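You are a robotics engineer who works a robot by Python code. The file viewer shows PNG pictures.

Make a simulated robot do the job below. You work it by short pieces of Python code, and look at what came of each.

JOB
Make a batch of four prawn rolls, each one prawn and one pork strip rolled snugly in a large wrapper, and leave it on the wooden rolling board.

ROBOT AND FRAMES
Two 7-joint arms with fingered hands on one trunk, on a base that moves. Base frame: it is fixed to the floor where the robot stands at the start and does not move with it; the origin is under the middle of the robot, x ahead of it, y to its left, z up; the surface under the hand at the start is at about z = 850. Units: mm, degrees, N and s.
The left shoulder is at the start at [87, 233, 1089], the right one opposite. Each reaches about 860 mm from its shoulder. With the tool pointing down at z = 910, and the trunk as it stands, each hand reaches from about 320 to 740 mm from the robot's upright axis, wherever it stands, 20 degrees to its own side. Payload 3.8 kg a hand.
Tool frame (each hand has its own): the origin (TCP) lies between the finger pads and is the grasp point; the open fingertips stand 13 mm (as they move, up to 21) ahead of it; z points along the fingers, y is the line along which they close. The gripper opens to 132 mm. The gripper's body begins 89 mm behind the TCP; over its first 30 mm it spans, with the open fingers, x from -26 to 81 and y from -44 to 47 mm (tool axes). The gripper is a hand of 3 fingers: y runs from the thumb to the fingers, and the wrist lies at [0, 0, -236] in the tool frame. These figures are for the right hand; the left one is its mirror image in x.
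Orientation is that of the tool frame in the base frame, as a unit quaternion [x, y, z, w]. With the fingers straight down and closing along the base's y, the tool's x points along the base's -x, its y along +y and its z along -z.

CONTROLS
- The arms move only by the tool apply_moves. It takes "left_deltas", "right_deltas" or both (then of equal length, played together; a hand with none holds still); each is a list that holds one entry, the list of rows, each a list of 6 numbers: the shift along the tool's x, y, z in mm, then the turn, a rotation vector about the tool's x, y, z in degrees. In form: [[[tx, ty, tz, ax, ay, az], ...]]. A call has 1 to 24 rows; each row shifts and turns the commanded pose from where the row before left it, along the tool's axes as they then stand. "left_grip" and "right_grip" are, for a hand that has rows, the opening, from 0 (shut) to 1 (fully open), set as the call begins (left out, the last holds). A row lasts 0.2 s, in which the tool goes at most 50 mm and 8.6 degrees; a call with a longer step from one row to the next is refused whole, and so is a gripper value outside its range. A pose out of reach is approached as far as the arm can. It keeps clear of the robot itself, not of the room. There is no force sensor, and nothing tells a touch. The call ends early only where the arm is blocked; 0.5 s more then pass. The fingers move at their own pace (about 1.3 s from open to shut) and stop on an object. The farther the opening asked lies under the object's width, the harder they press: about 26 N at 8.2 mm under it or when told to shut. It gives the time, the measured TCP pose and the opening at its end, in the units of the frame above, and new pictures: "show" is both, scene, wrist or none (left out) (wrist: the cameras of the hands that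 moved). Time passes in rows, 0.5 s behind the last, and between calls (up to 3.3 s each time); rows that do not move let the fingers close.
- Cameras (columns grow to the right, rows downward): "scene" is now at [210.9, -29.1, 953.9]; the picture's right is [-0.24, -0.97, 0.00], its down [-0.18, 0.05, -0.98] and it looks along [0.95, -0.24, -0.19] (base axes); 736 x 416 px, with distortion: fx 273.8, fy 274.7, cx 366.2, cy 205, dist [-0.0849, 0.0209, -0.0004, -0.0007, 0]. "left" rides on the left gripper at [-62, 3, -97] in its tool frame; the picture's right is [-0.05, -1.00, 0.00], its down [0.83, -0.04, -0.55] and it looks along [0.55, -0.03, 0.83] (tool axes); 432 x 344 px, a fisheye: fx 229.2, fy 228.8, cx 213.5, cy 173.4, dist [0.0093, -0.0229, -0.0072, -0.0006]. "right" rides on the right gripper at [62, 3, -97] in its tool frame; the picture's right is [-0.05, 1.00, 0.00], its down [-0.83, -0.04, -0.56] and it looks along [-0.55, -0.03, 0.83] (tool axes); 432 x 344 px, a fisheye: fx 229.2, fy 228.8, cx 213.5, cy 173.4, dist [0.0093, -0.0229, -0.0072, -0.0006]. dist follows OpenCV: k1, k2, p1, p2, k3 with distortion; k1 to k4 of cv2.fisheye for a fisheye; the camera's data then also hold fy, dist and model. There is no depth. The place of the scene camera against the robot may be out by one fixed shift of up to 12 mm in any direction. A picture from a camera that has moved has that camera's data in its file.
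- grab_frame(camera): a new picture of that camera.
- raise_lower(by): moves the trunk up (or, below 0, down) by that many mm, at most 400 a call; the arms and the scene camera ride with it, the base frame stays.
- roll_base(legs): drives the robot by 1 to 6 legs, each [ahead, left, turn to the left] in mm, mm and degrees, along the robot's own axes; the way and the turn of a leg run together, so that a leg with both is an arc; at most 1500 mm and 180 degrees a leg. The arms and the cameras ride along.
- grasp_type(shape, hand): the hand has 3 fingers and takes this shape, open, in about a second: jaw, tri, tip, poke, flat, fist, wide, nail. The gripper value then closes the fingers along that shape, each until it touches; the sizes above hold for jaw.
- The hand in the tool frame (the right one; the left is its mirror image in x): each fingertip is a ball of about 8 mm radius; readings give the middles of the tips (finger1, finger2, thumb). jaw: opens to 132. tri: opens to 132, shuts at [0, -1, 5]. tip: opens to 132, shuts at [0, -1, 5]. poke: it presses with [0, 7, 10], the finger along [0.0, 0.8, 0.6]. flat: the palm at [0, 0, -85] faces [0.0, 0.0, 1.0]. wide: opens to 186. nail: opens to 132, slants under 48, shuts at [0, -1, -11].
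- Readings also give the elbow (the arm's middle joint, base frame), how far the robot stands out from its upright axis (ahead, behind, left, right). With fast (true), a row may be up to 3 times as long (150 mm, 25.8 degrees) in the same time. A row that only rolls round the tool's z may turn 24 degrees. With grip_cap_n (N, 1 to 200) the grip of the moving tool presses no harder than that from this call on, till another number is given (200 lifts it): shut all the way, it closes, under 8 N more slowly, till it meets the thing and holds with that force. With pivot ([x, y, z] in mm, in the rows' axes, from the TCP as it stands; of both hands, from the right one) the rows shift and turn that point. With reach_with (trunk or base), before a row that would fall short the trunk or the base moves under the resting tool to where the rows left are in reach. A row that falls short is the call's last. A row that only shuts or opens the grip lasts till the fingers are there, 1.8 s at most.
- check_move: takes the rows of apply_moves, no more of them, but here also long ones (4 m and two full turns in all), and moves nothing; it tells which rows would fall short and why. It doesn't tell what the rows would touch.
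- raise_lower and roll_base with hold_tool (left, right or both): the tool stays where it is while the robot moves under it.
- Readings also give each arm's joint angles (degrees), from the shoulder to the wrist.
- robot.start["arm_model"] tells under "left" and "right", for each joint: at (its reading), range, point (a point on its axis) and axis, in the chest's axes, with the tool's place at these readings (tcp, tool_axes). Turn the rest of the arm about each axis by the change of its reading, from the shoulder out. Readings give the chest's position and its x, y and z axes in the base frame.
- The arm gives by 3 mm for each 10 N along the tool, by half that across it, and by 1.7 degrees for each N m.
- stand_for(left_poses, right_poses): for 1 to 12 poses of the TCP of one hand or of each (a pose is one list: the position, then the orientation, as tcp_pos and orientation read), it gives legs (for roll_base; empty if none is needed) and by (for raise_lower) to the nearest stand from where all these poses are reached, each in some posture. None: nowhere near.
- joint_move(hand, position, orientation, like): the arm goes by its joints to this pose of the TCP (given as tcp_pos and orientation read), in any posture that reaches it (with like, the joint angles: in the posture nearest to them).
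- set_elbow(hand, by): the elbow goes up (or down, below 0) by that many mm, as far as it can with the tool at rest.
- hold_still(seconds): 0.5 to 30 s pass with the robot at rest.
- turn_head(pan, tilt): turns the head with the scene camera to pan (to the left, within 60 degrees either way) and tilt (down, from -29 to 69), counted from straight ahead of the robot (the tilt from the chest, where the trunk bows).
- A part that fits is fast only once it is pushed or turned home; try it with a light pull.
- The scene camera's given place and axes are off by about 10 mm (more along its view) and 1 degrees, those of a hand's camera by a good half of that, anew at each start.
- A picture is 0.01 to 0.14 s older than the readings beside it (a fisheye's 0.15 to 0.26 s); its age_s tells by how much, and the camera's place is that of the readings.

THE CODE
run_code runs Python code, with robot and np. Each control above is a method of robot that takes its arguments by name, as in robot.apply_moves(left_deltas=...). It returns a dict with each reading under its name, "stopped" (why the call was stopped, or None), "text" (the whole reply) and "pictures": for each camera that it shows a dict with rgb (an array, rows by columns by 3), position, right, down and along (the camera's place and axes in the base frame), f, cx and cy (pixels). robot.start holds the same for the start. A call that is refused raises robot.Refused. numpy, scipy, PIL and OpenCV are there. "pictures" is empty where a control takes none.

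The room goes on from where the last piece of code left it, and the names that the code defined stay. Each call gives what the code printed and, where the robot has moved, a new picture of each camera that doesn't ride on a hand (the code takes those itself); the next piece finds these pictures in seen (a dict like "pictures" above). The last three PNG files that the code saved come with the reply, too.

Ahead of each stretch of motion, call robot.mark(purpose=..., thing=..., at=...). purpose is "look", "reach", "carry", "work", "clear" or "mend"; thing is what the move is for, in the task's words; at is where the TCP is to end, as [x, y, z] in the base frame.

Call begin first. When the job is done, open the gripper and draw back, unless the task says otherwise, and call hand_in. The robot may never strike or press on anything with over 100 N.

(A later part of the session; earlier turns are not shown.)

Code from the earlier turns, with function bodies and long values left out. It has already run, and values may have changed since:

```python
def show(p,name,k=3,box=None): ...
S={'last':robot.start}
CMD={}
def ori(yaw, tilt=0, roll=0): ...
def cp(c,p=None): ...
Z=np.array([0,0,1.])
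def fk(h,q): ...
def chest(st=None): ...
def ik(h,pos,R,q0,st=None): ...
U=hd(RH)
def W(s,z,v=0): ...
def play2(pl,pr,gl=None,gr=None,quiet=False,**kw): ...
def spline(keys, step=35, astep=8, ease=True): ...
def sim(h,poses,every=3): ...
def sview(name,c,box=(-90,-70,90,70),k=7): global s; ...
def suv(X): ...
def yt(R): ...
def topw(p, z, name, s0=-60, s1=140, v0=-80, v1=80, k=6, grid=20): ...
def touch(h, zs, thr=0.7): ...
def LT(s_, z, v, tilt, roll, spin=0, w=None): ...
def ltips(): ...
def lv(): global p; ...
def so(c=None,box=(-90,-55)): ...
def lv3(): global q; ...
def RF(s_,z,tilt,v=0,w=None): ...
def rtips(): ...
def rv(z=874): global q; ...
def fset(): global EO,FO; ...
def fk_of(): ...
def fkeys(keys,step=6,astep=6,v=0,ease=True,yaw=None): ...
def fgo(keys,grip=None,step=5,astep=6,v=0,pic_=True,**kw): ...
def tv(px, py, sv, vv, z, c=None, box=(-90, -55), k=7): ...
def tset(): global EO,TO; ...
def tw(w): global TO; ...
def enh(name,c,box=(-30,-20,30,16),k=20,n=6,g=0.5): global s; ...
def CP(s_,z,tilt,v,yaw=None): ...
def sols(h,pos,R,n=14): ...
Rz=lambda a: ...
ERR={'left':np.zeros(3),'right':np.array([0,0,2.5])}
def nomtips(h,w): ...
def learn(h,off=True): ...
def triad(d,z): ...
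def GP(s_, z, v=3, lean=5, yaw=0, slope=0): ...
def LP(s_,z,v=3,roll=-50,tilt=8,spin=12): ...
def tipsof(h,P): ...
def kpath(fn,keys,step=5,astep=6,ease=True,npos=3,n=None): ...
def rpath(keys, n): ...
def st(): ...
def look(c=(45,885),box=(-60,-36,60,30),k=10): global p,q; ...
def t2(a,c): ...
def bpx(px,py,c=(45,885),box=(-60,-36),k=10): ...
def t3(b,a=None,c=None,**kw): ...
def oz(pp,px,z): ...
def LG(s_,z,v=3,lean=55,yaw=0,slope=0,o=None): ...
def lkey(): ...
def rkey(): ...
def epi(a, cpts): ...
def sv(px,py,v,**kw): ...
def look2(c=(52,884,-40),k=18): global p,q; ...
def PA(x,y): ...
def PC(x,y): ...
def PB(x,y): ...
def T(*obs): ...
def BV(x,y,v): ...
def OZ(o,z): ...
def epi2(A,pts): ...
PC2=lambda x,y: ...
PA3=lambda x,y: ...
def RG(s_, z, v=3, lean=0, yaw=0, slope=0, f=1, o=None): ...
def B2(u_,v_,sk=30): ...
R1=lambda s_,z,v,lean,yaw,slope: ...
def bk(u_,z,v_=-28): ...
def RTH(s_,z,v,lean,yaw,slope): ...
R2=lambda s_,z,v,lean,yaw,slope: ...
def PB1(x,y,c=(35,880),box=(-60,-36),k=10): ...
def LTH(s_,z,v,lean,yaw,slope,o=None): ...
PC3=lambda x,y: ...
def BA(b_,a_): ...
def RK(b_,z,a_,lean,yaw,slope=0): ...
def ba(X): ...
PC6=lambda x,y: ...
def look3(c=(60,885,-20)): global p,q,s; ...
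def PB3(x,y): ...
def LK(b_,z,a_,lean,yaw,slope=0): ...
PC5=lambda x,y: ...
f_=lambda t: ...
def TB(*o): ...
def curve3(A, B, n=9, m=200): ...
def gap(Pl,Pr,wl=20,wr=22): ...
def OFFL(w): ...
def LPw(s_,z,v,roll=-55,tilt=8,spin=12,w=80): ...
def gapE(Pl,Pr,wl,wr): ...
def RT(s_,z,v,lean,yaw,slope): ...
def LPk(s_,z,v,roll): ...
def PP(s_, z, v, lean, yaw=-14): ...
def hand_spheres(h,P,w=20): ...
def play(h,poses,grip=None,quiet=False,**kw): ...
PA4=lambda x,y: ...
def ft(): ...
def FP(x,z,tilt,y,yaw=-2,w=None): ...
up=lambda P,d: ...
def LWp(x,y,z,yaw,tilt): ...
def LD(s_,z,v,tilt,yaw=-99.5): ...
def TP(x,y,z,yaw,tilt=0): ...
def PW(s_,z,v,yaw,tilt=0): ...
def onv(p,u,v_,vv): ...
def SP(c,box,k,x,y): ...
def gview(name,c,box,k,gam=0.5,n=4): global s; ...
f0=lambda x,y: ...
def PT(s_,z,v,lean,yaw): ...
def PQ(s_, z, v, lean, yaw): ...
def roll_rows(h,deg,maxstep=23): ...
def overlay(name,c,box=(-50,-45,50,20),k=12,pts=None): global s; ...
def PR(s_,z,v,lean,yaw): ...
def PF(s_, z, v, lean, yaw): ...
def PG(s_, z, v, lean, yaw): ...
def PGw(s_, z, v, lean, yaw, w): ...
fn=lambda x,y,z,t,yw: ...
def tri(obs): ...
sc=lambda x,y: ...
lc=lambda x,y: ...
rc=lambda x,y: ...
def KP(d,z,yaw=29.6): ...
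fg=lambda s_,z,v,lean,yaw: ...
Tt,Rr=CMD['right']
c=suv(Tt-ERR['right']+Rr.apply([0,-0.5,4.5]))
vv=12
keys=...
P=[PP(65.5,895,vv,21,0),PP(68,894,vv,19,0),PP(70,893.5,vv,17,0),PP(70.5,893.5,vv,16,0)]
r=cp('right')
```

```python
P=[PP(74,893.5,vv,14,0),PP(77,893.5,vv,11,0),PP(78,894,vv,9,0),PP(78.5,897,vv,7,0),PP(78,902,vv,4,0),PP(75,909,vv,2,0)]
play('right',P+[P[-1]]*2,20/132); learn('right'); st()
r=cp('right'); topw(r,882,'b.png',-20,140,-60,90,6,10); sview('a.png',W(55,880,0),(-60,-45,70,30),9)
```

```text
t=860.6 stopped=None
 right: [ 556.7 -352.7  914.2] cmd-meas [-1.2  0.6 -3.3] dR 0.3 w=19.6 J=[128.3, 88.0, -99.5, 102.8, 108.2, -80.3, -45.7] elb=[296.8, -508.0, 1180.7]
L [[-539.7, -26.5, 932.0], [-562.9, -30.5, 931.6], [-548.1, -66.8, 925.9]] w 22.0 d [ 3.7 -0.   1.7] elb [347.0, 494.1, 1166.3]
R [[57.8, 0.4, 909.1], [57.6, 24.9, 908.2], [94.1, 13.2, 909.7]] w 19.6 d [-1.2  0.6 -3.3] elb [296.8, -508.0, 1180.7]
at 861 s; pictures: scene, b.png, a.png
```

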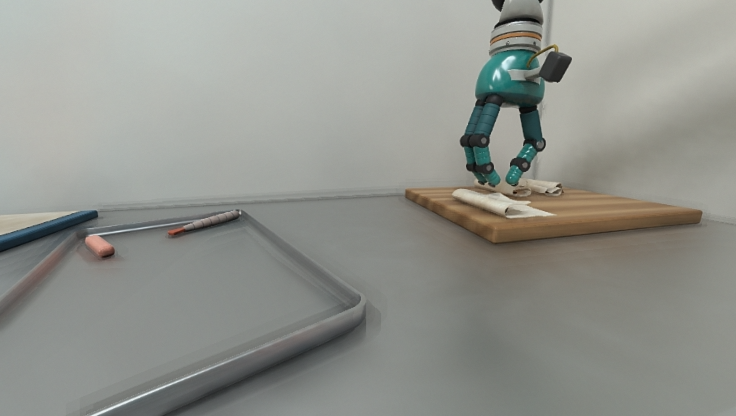

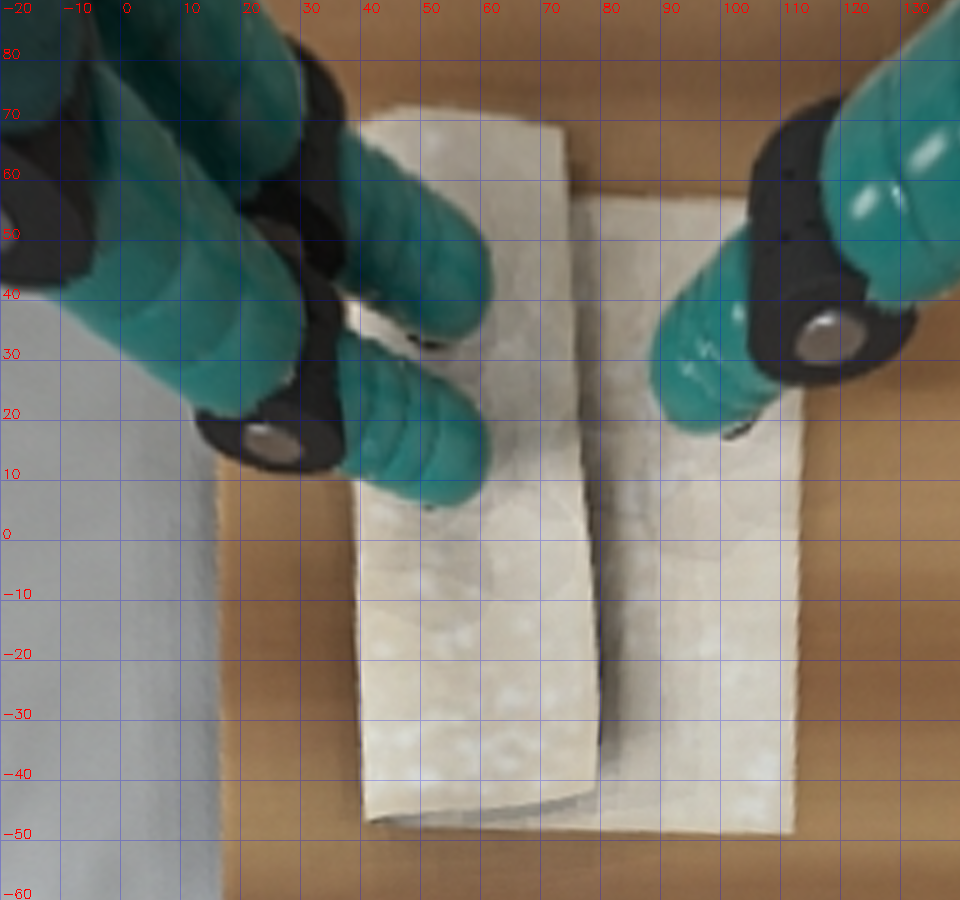

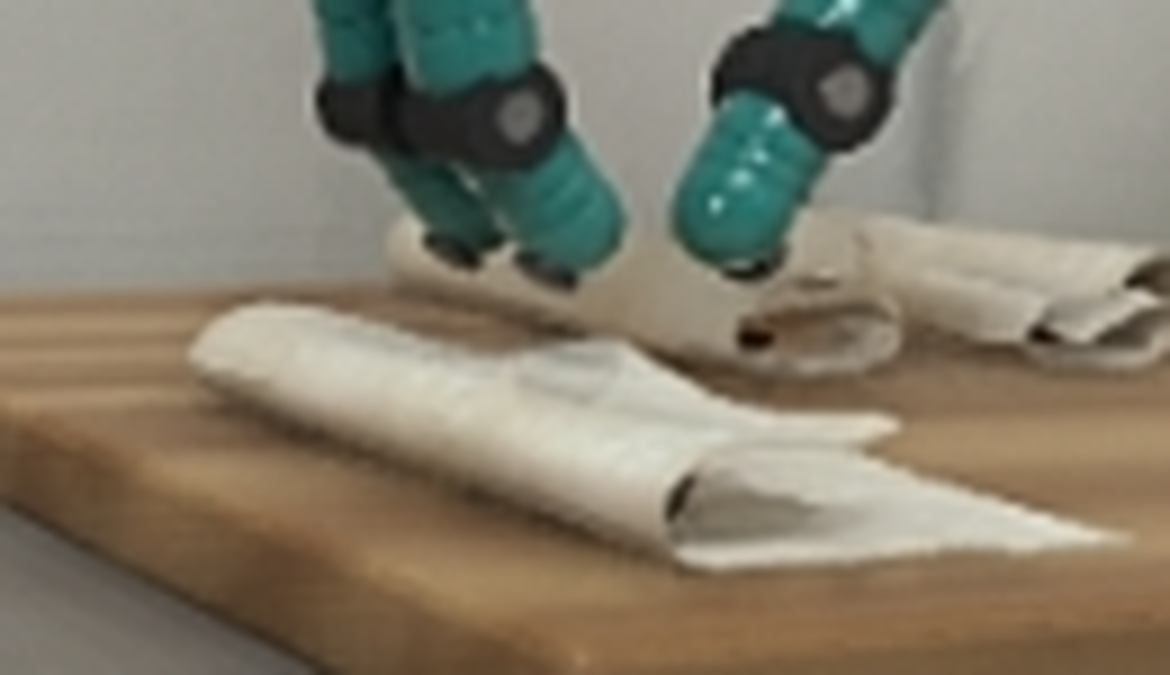

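```python
def PTw(s_,z,v,lean,yaw,w):
    R=ori(80.5+yaw,lean); return (W(s_,z,v)+ERR['right']-R.apply([0,-8.8-w/2,4.0]),R)
Tt,Rr=CMD['right']; c=suv(Tt-ERR['right']+Rr.apply([0,-0.5,4.5]))
P=kpath(PP,[(c[0],c[2],c[1],2,0),(86,904,12,6,1),(90,896,12,8,1.5)],step=8)
robot.mark(purpose='work',thing='third pork strip and prawn',at=[float(x) for x in W(90,885,12)])
play('right',P+[P[-1]],3.5/132); learn('right'); st()
r=cp('right'); topw(r,884,'b.png',10,140,-60,90,6,10); sview('a.png',W(65,880,0),(-60,-45,70,30),9)
```

```text
t=862.0 stopped=None
 right: [ 553.4 -367.1  898.6] cmd-meas [-1.1  1.1 -1.4] dR 0.4 w=3.6 J=[124.4, 92.1, -98.8, 101.8, 111.8, -75.5, -53.9] elb=[276.1, -517.7, 1174.2]
L [[-540.0, -26.6, 932.0], [-563.2, -30.5, 931.6], [-548.4, -66.8, 925.9]] w 22.0 d [ 3.7 -0.3  1.7] elb [347.0, 494.1, 1166.3]
R [[82.1, 0.3, 895.6], [81.8, 24.0, 894.6], [99.1, 11.6, 894.4]] w 3.6 d [-1.1  1.1 -1.4] elb [276.1, -517.7, 1174.2]
at 862 s; pictures: scene, b.png, a.png
```

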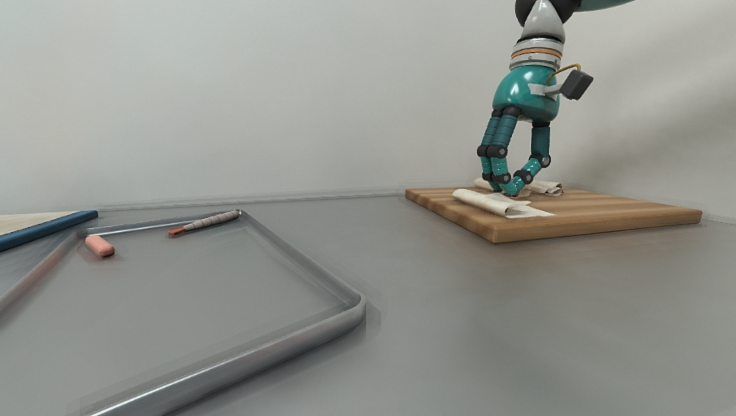

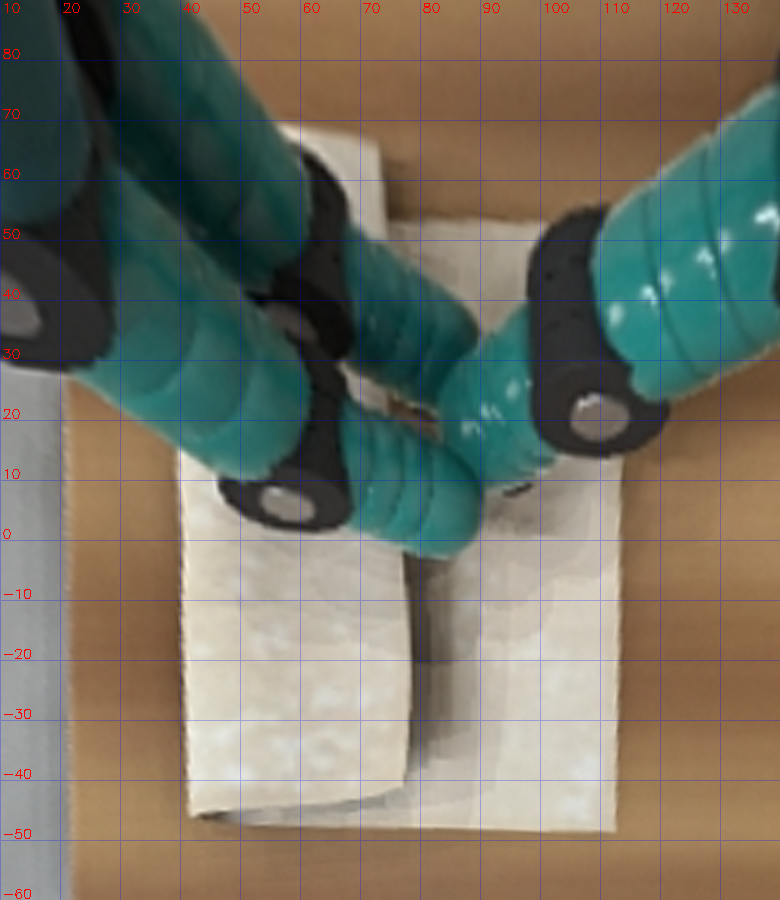

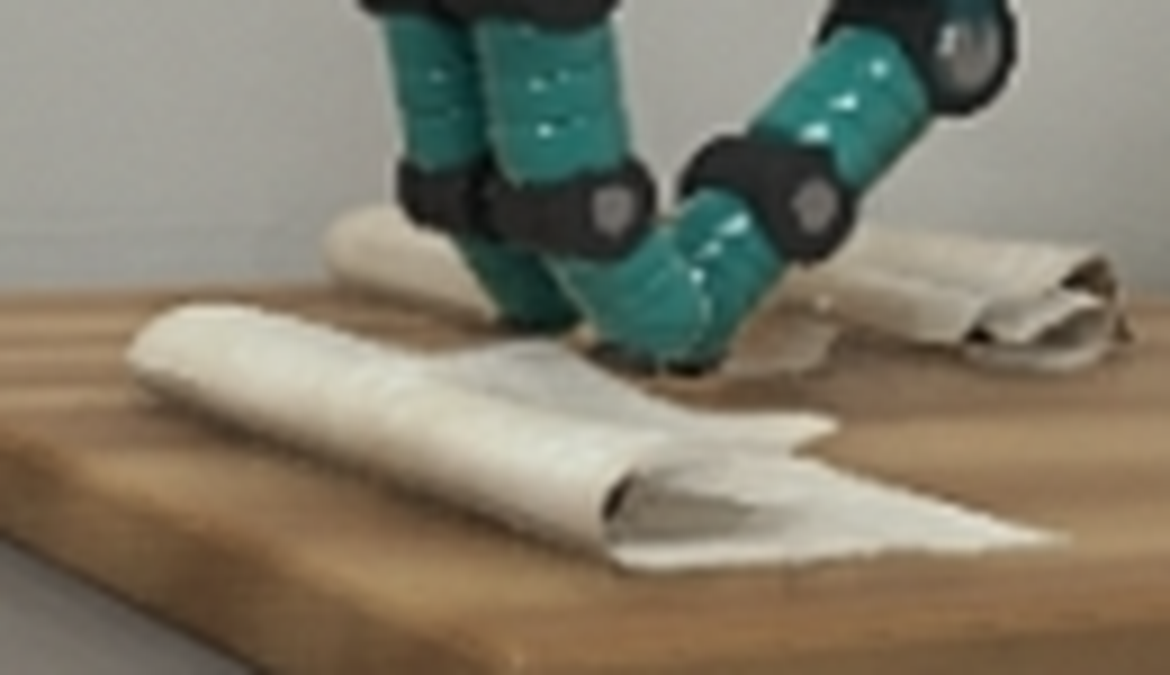

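```python
P=[PT(98,890,12,10,1.5),PT(97.5,885,12,11,1.5),PT(97.5,881,12,11,1.5),PT(97.5,879,12,11,1.5)]
play('right',P+[P[-1]]); st()
r=cp('right'); topw(r,878,'b.png',10,140,-60,90,6,10); sview('a.png',W(65,880,0),(-60,-45,70,30),9)
```

```text
t=863.3 stopped=None
 right: [ 553.4 -364.5  885.6] cmd-meas [-0.5 -0.1 -3.5] dR 0.3 w=4.4 J=[121.9, 92.5, -98.6, 101.1, 113.6, -72.5, -56.4] elb=[276.5, -519.8, 1170.9]
L [[-540.0, -26.9, 931.9], [-563.1, -30.8, 931.5], [-548.3, -67.1, 925.8]] w 22.0 d [ 4.  -0.3  1.8] elb [347.0, 494.1, 1166.3]
R [[77.7, -0.7, 882.6], [77.5, 23.7, 882.7], [97.2, 11.8, 880.2]] w 4.4 d [-0.5 -0.1 -3.5] elb [276.5, -519.8, 1170.9]
at 863 s; pictures: scene, b.png, a.png
```

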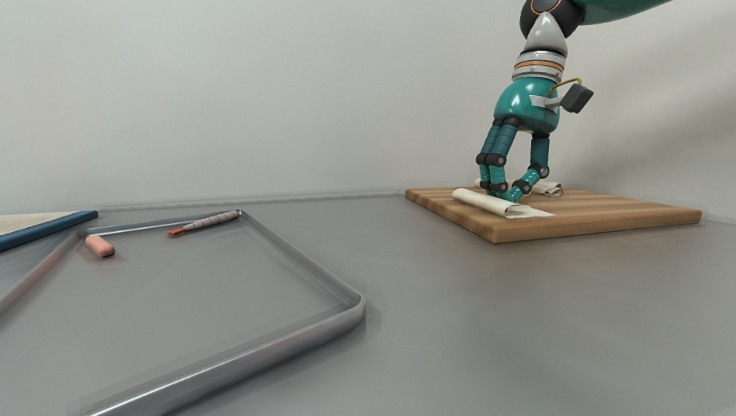

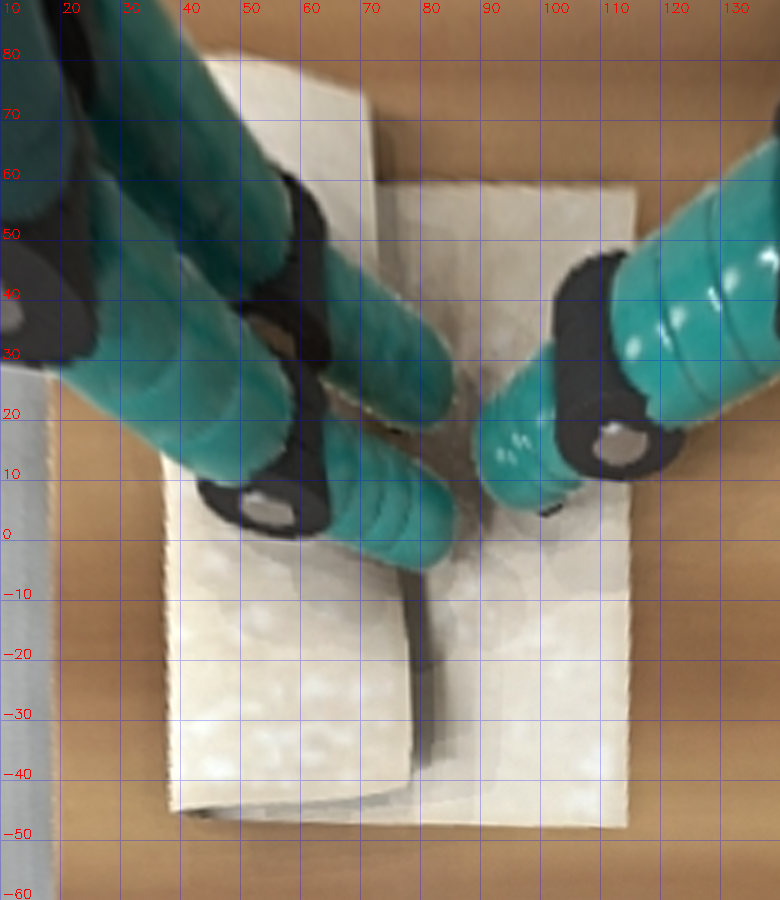

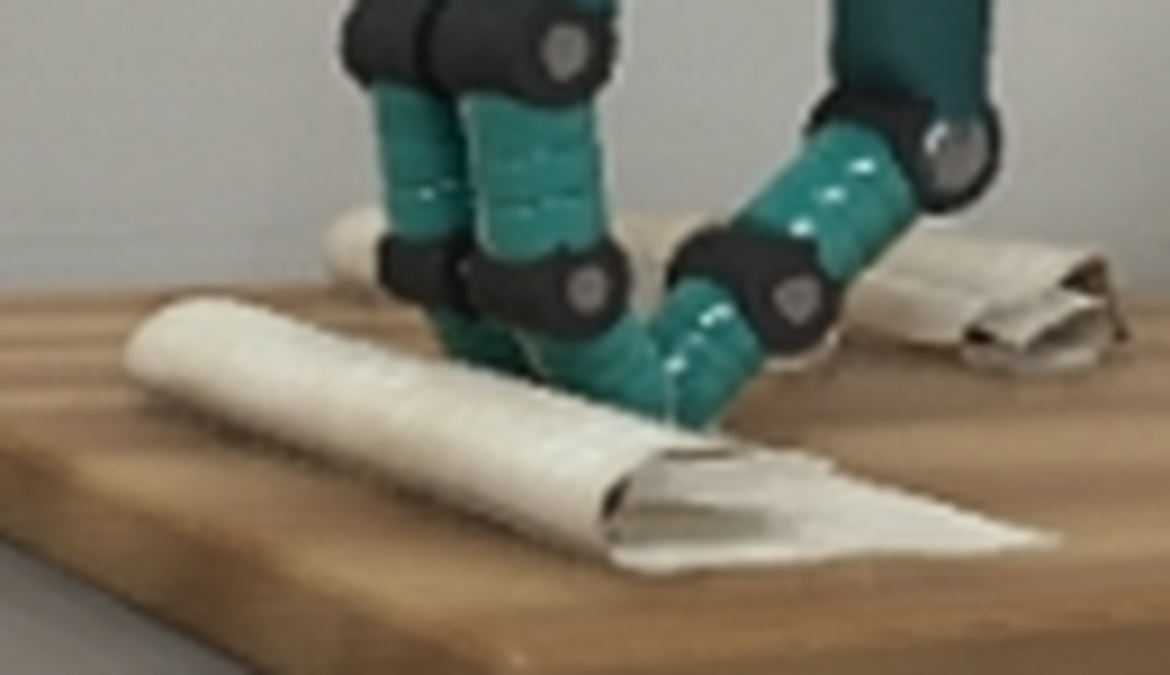

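```python
print(tipsof('right',CMD['right']))
P=[PTw(101.2,878.6,12,8.5,1.5,12),PTw(101.3,878.9,12,6,1.5,12),PTw(101.3,879,12,5.5,1.5,12)]
play('right',P+[P[-1]],12/132); st()
r=cp('right'); topw(r,878,'b.png',10,140,-60,90,6,10); sview('a.png',W(65,880,0),(-60,-45,70,30),9)
```

```text
[[80.6, 0.6, 881.0], [80.1, 24.2, 880.0], [97.5, 12.0, 879.0]]
t=864.6 stopped=None
 right: [ 554.8 -361.5  886.1] cmd-meas [-2.2 -0.8 -3.1] dR 0.4 w=11.7 J=[123.4, 90.4, -98.8, 102.7, 109.0, -75.2, -51.2] elb=[284.1, -515.0, 1170.4]
L [[-540.1, -26.7, 932.0], [-563.2, -30.6, 931.6], [-548.5, -67.0, 925.9]] w 22.0 d [ 3.8 -0.4  1.7] elb [347.0, 494.1, 1166.3]
R [[70.9, -0.2, 883.2], [70.5, 24.0, 881.8], [100.4, 12.9, 880.6]] w 11.7 d [-2.2 -0.8 -3.1] elb [284.1, -515.0, 1170.4]
at 865 s; pictures: scene, b.png, a.png
```

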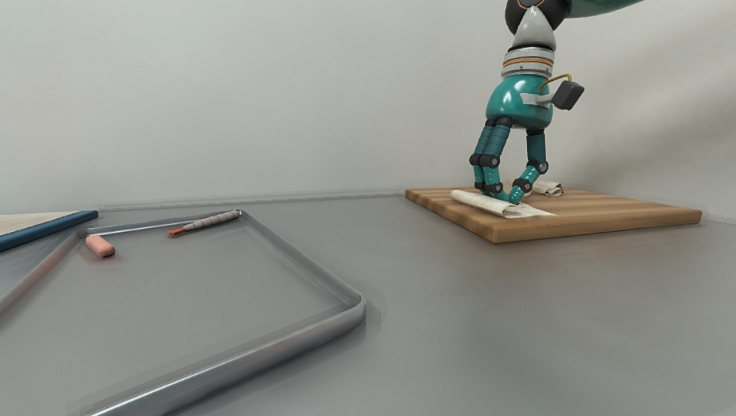

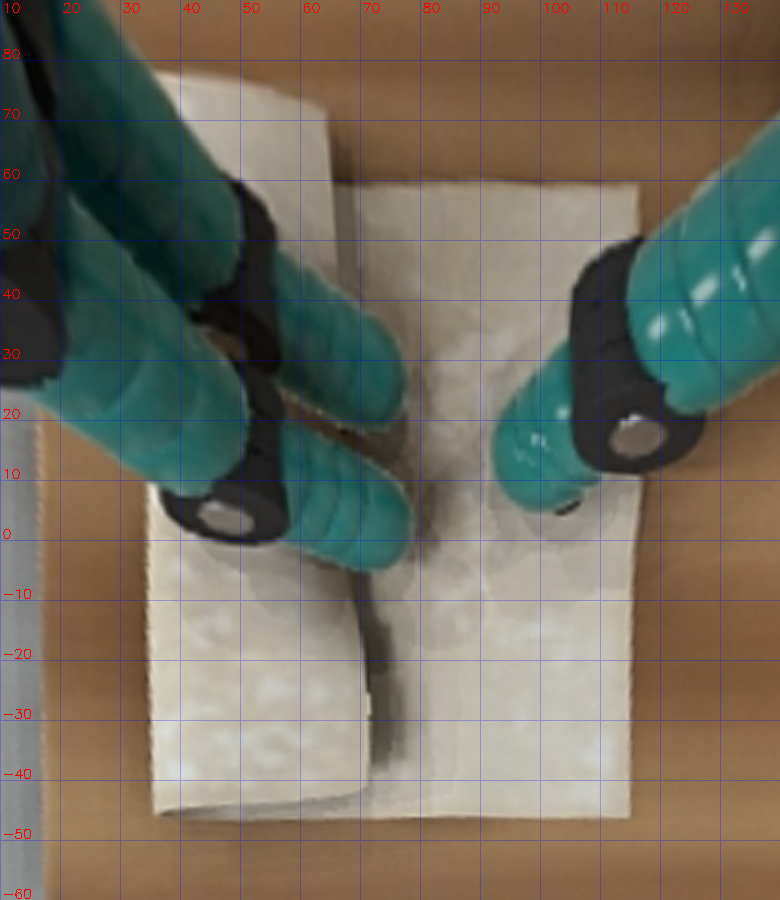

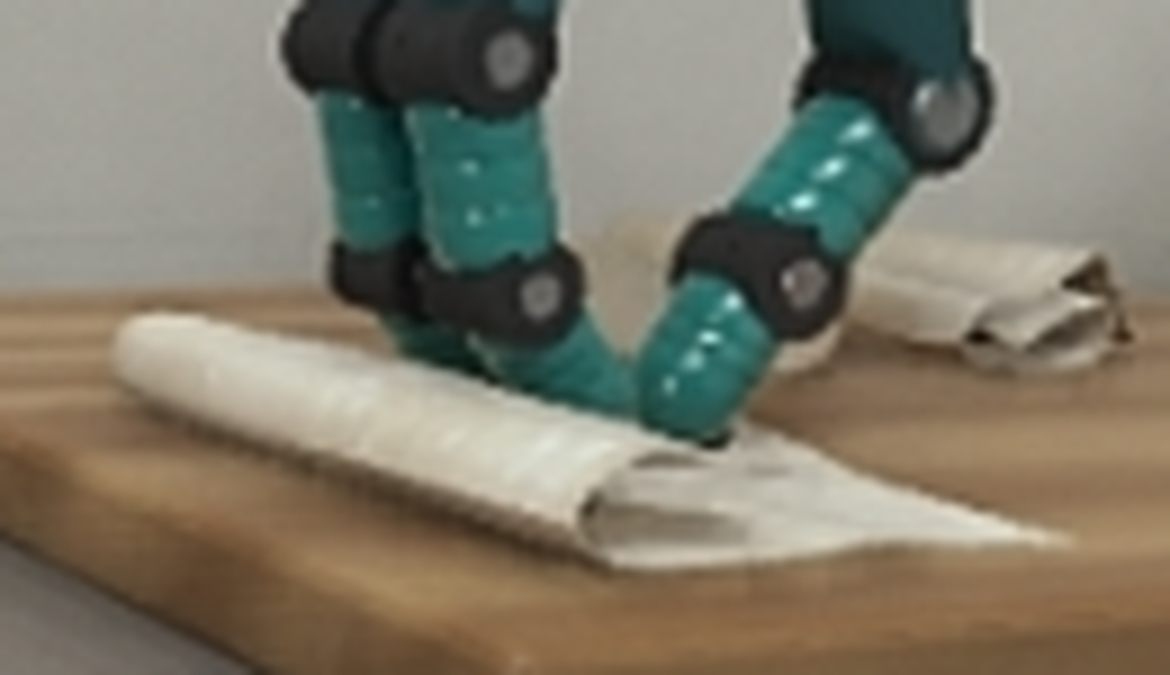

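```python
P=[PTw(103,878.8,12,4.5,1.5,15.5),PTw(103,878.9,12,3.8,1.5,15.5),PTw(103,878.9,12,3.5,1.5,15.5)]
play('right',P+[P[-1]],15.5/132); st()
r=cp('right'); topw(r,878,'b.png',10,140,-60,90,6,10); sview('a.png',W(65,880,0),(-60,-45,70,30),9)
```

```text
t=866.0 stopped=None
 right: [ 553.8 -363.   885.2] cmd-meas [-1.2  0.9 -2.7] dR 0.6 w=14.4 J=[123.7, 89.6, -99.0, 103.1, 107.5, -76.3, -49.5] elb=[288.4, -511.6, 1168.9]
L [[-539.9, -26.7, 931.9], [-563.1, -30.6, 931.5], [-548.3, -66.9, 925.8]] w 22.0 d [ 3.8 -0.2  1.8] elb [347.0, 494.1, 1166.3]
R [[75.4, -0.4, 883.3], [75.4, 23.5, 881.7], [97.5, 12.4, 881.3]] w 14.4 d [-1.2  0.9 -2.7] elb [288.4, -511.6, 1168.9]
at 867 s; pictures: scene, b.png, a.png
```

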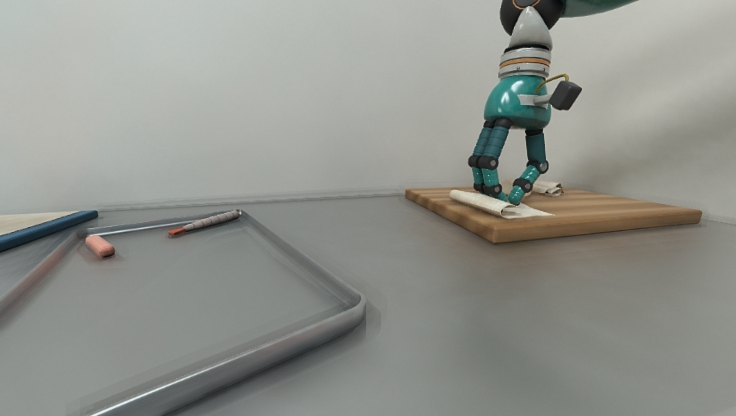

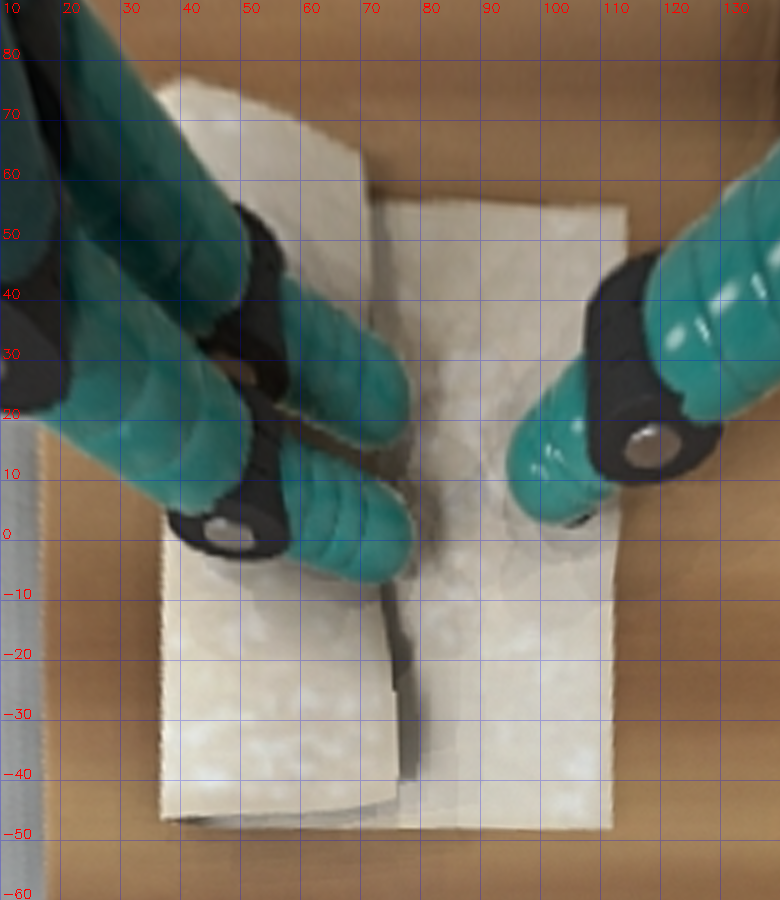

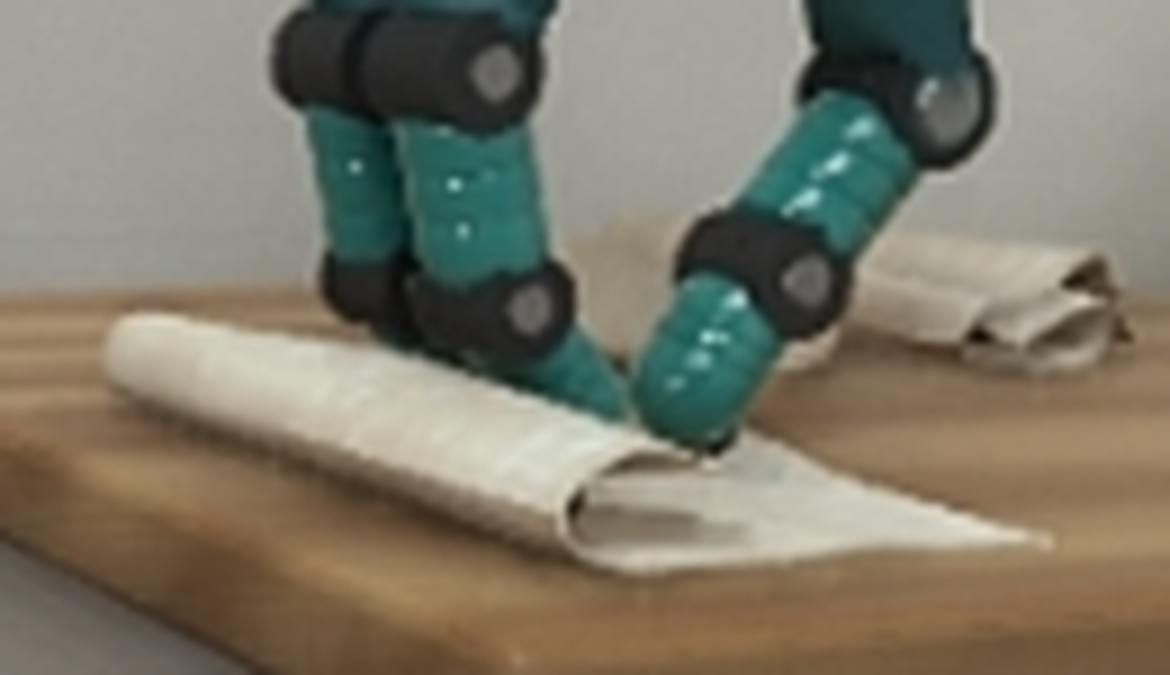

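```python
print(S['last']['right_fingertips'], S['last']['right_grip_width'])
o=robot.grab_frame(camera='right'); print({k:v for k,v in o.items() if k not in ('pictures','text')}.keys())
print(o['text'][:1500])
r=cp('right'); topw(r,878,'b.png',10,140,-60,90,6,10); sview('a.png',W(65,880,0),(-60,-45,70,30),9)
```

```text
[[11.8, 11.2, 2.7], [-12.1, 10.6, 4.2], [-0.5, -11.2, 3.1]] 14.4
dict_keys(['stopped', 'taken'])
taken
at 867 s; pictures: b.png, a.png
```

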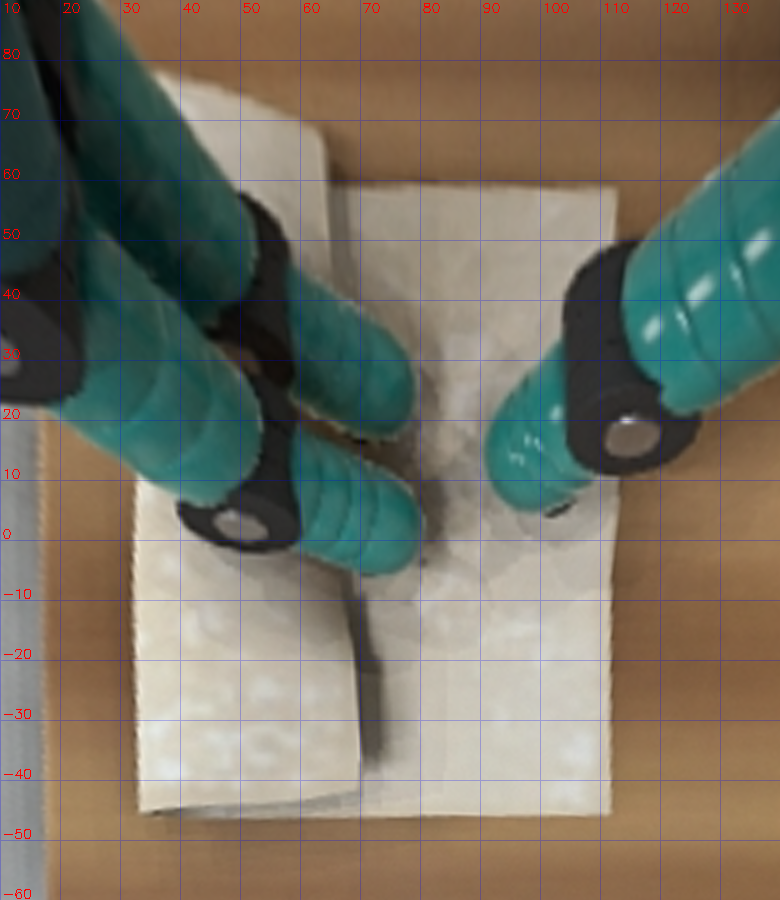

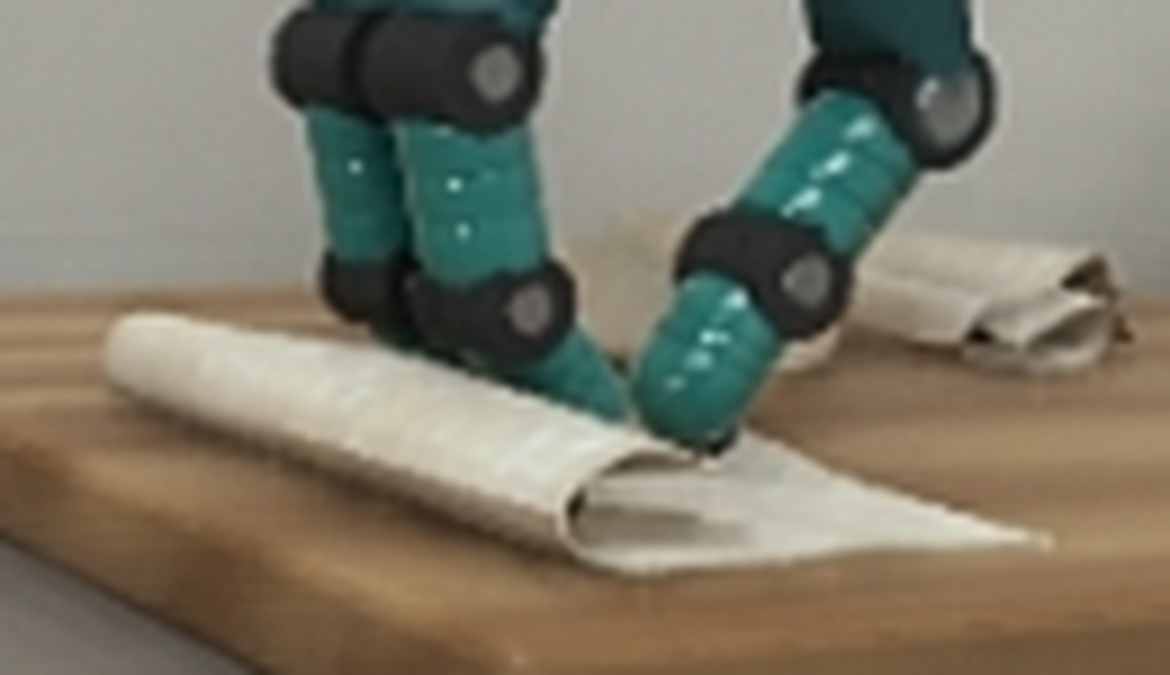

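```python
P=[PTw(104.2,879.2,12,3.5,1.5,19)]*3
play('right',P+[P[-1]],19/132); st(); print(S['last']['right_fingertips'])
r=cp('right'); topw(r,878,'b.png',10,140,-60,90,6,10); sview('a.png',W(65,880,0),(-60,-45,70,30),9)
```

```text
t=867.9 stopped=None
 right: [ 553.4 -362.5  884.2] cmd-meas [-0.8  1.  -1.3] dR 0.4 w=17.5 J=[123.6, 89.3, -99.0, 103.1, 107.4, -76.3, -49.3] elb=[292.3, -509.7, 1173.0]
L [[-539.9, -26.5, 931.9], [-563.1, -30.4, 931.5], [-548.3, -66.7, 925.8]] w 22.0 d [ 3.6 -0.2  1.8] elb [347.0, 494.1, 1166.3]
R [[74.1, -0.4, 881.4], [72.4, 22.6, 882.1], [98.2, 11.2, 882.5]] w 17.5 d [-0.8  1.  -1.3] elb [292.3, -509.7, 1173.0]
[[11.4, 12.0, 3.6], [-11.7, 13.3, 2.9], [0.2, -12.2, 0.9]]
at 868 s; pictures: scene, b.png, a.png
```

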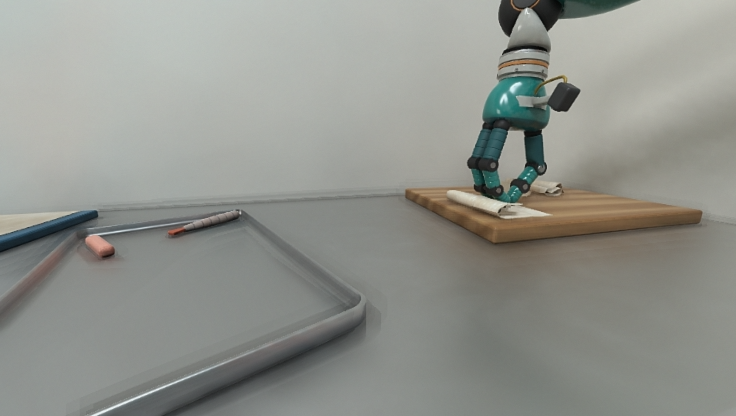

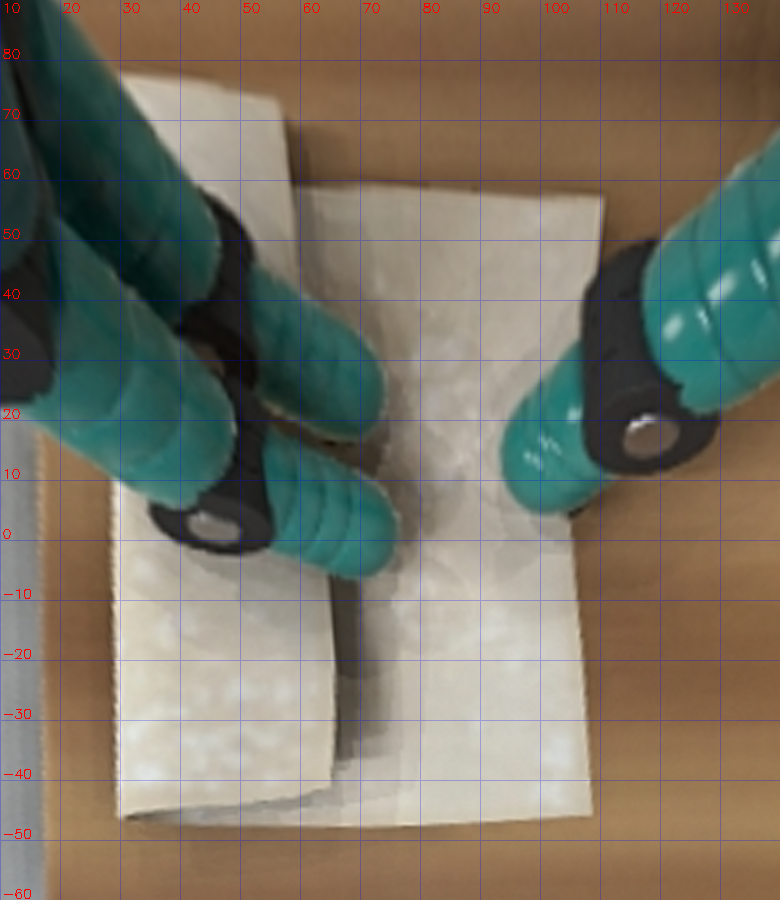

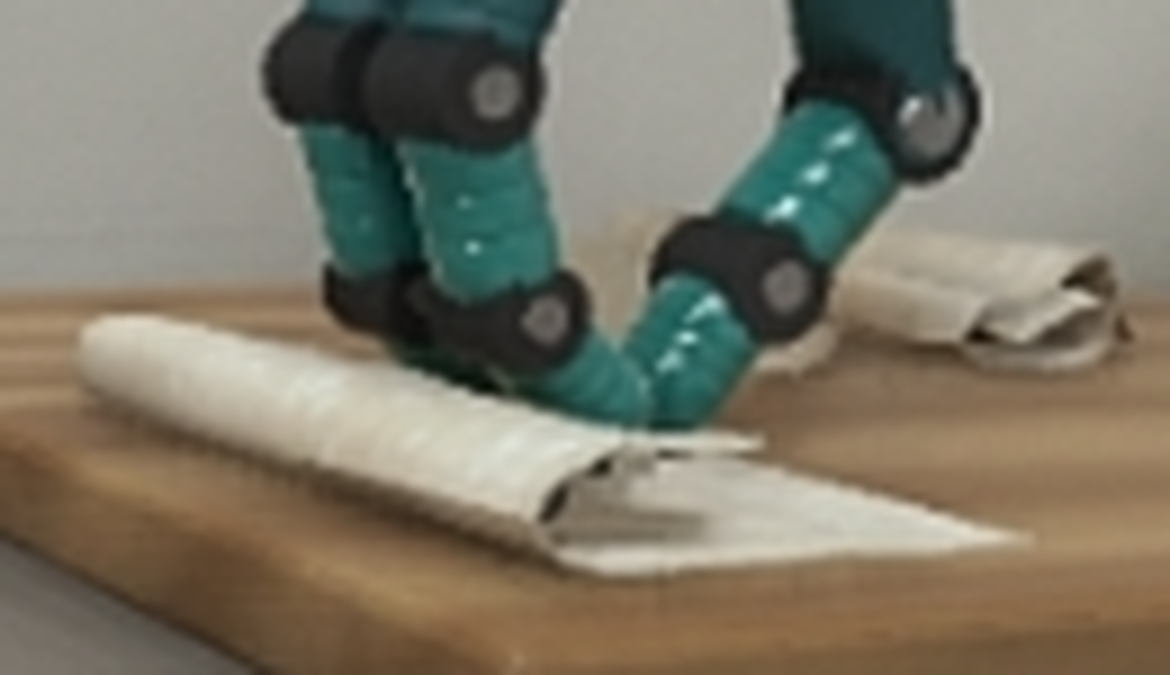

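```python
st()
sview('a.png',W(70,878,10),(-70,-60,70,50),7)
p=cp('right'); show(p,'b.png',2.5)
```

```text
L [[-539.9, -26.5, 931.9], [-563.1, -30.4, 931.5], [-548.3, -66.7, 925.8]] w 22.0 d [ 3.6 -0.2  1.8] elb [347.0, 494.1, 1166.3]
R [[74.1, -0.4, 881.4], [72.4, 22.6, 882.1], [98.2, 11.2, 882.5]] w 17.5 d [-0.8  1.  -1.3] elb [292.3, -509.7, 1173.0]
at 868 s; pictures: a.png, b.png
```

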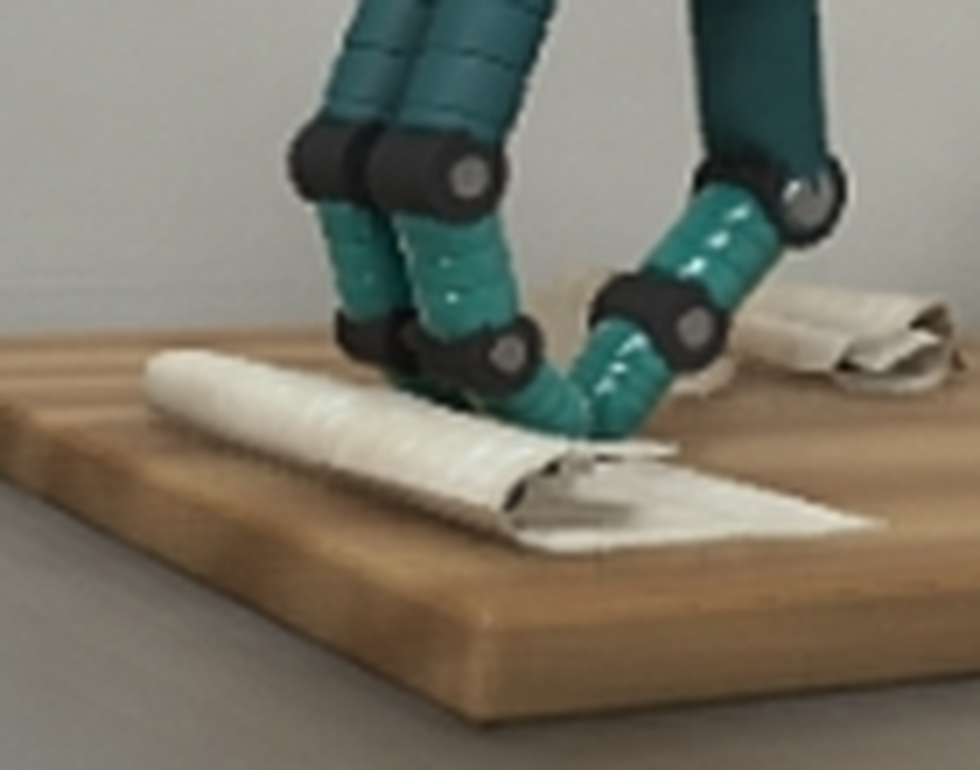

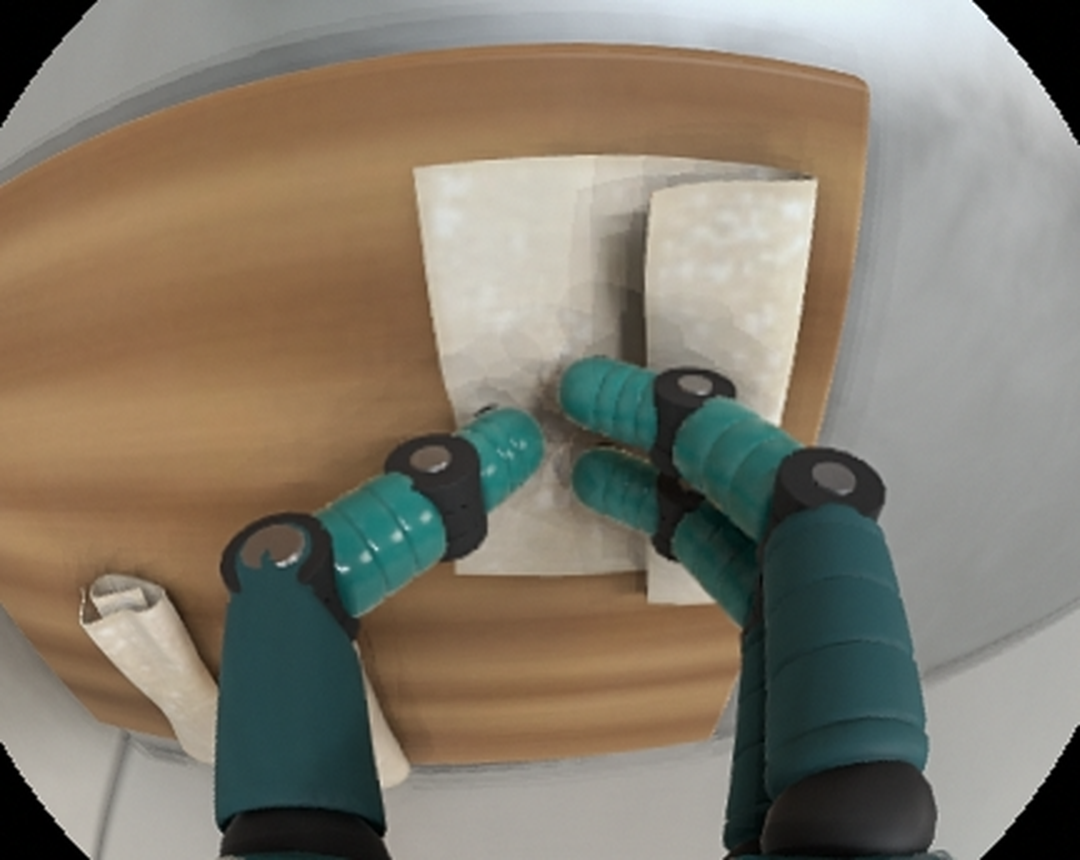

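```python
p0,R0=CMD['right']
keys=[(1,2),(2.5,5),(4,10),(5,17),(5,24),(5,28)]
poses=[(p0+U*a+Z*b,R0) for a,b in keys]
robot.mark(purpose='clear',thing='wrapper of the third roll',at=list(poses[-1][0]))
play('right',poses,quiet=True); st()
sview('a.png',W(70,878,10),(-70,-60,70,50),7)
p=cp('right'); show(p,'b.png',2.5); topw(p,870,'c.png',0,140,-70,90,6,10)
```

```text
L [[-540.0, -26.5, 931.9], [-563.2, -30.4, 931.5], [-548.4, -66.7, 925.8]] w 22.0 d [ 3.6 -0.3  1.8] elb [347.0, 494.1, 1166.3]
R [[72.2, -1.2, 908.2], [72.1, 22.8, 907.7], [107.9, 11.3, 907.0]] w 21.0 d [-1.3 -0.8 -0.8] elb [286.4, -514.2, 1177.5]
at 870 s; pictures: scene, a.png, b.png, c.png
```

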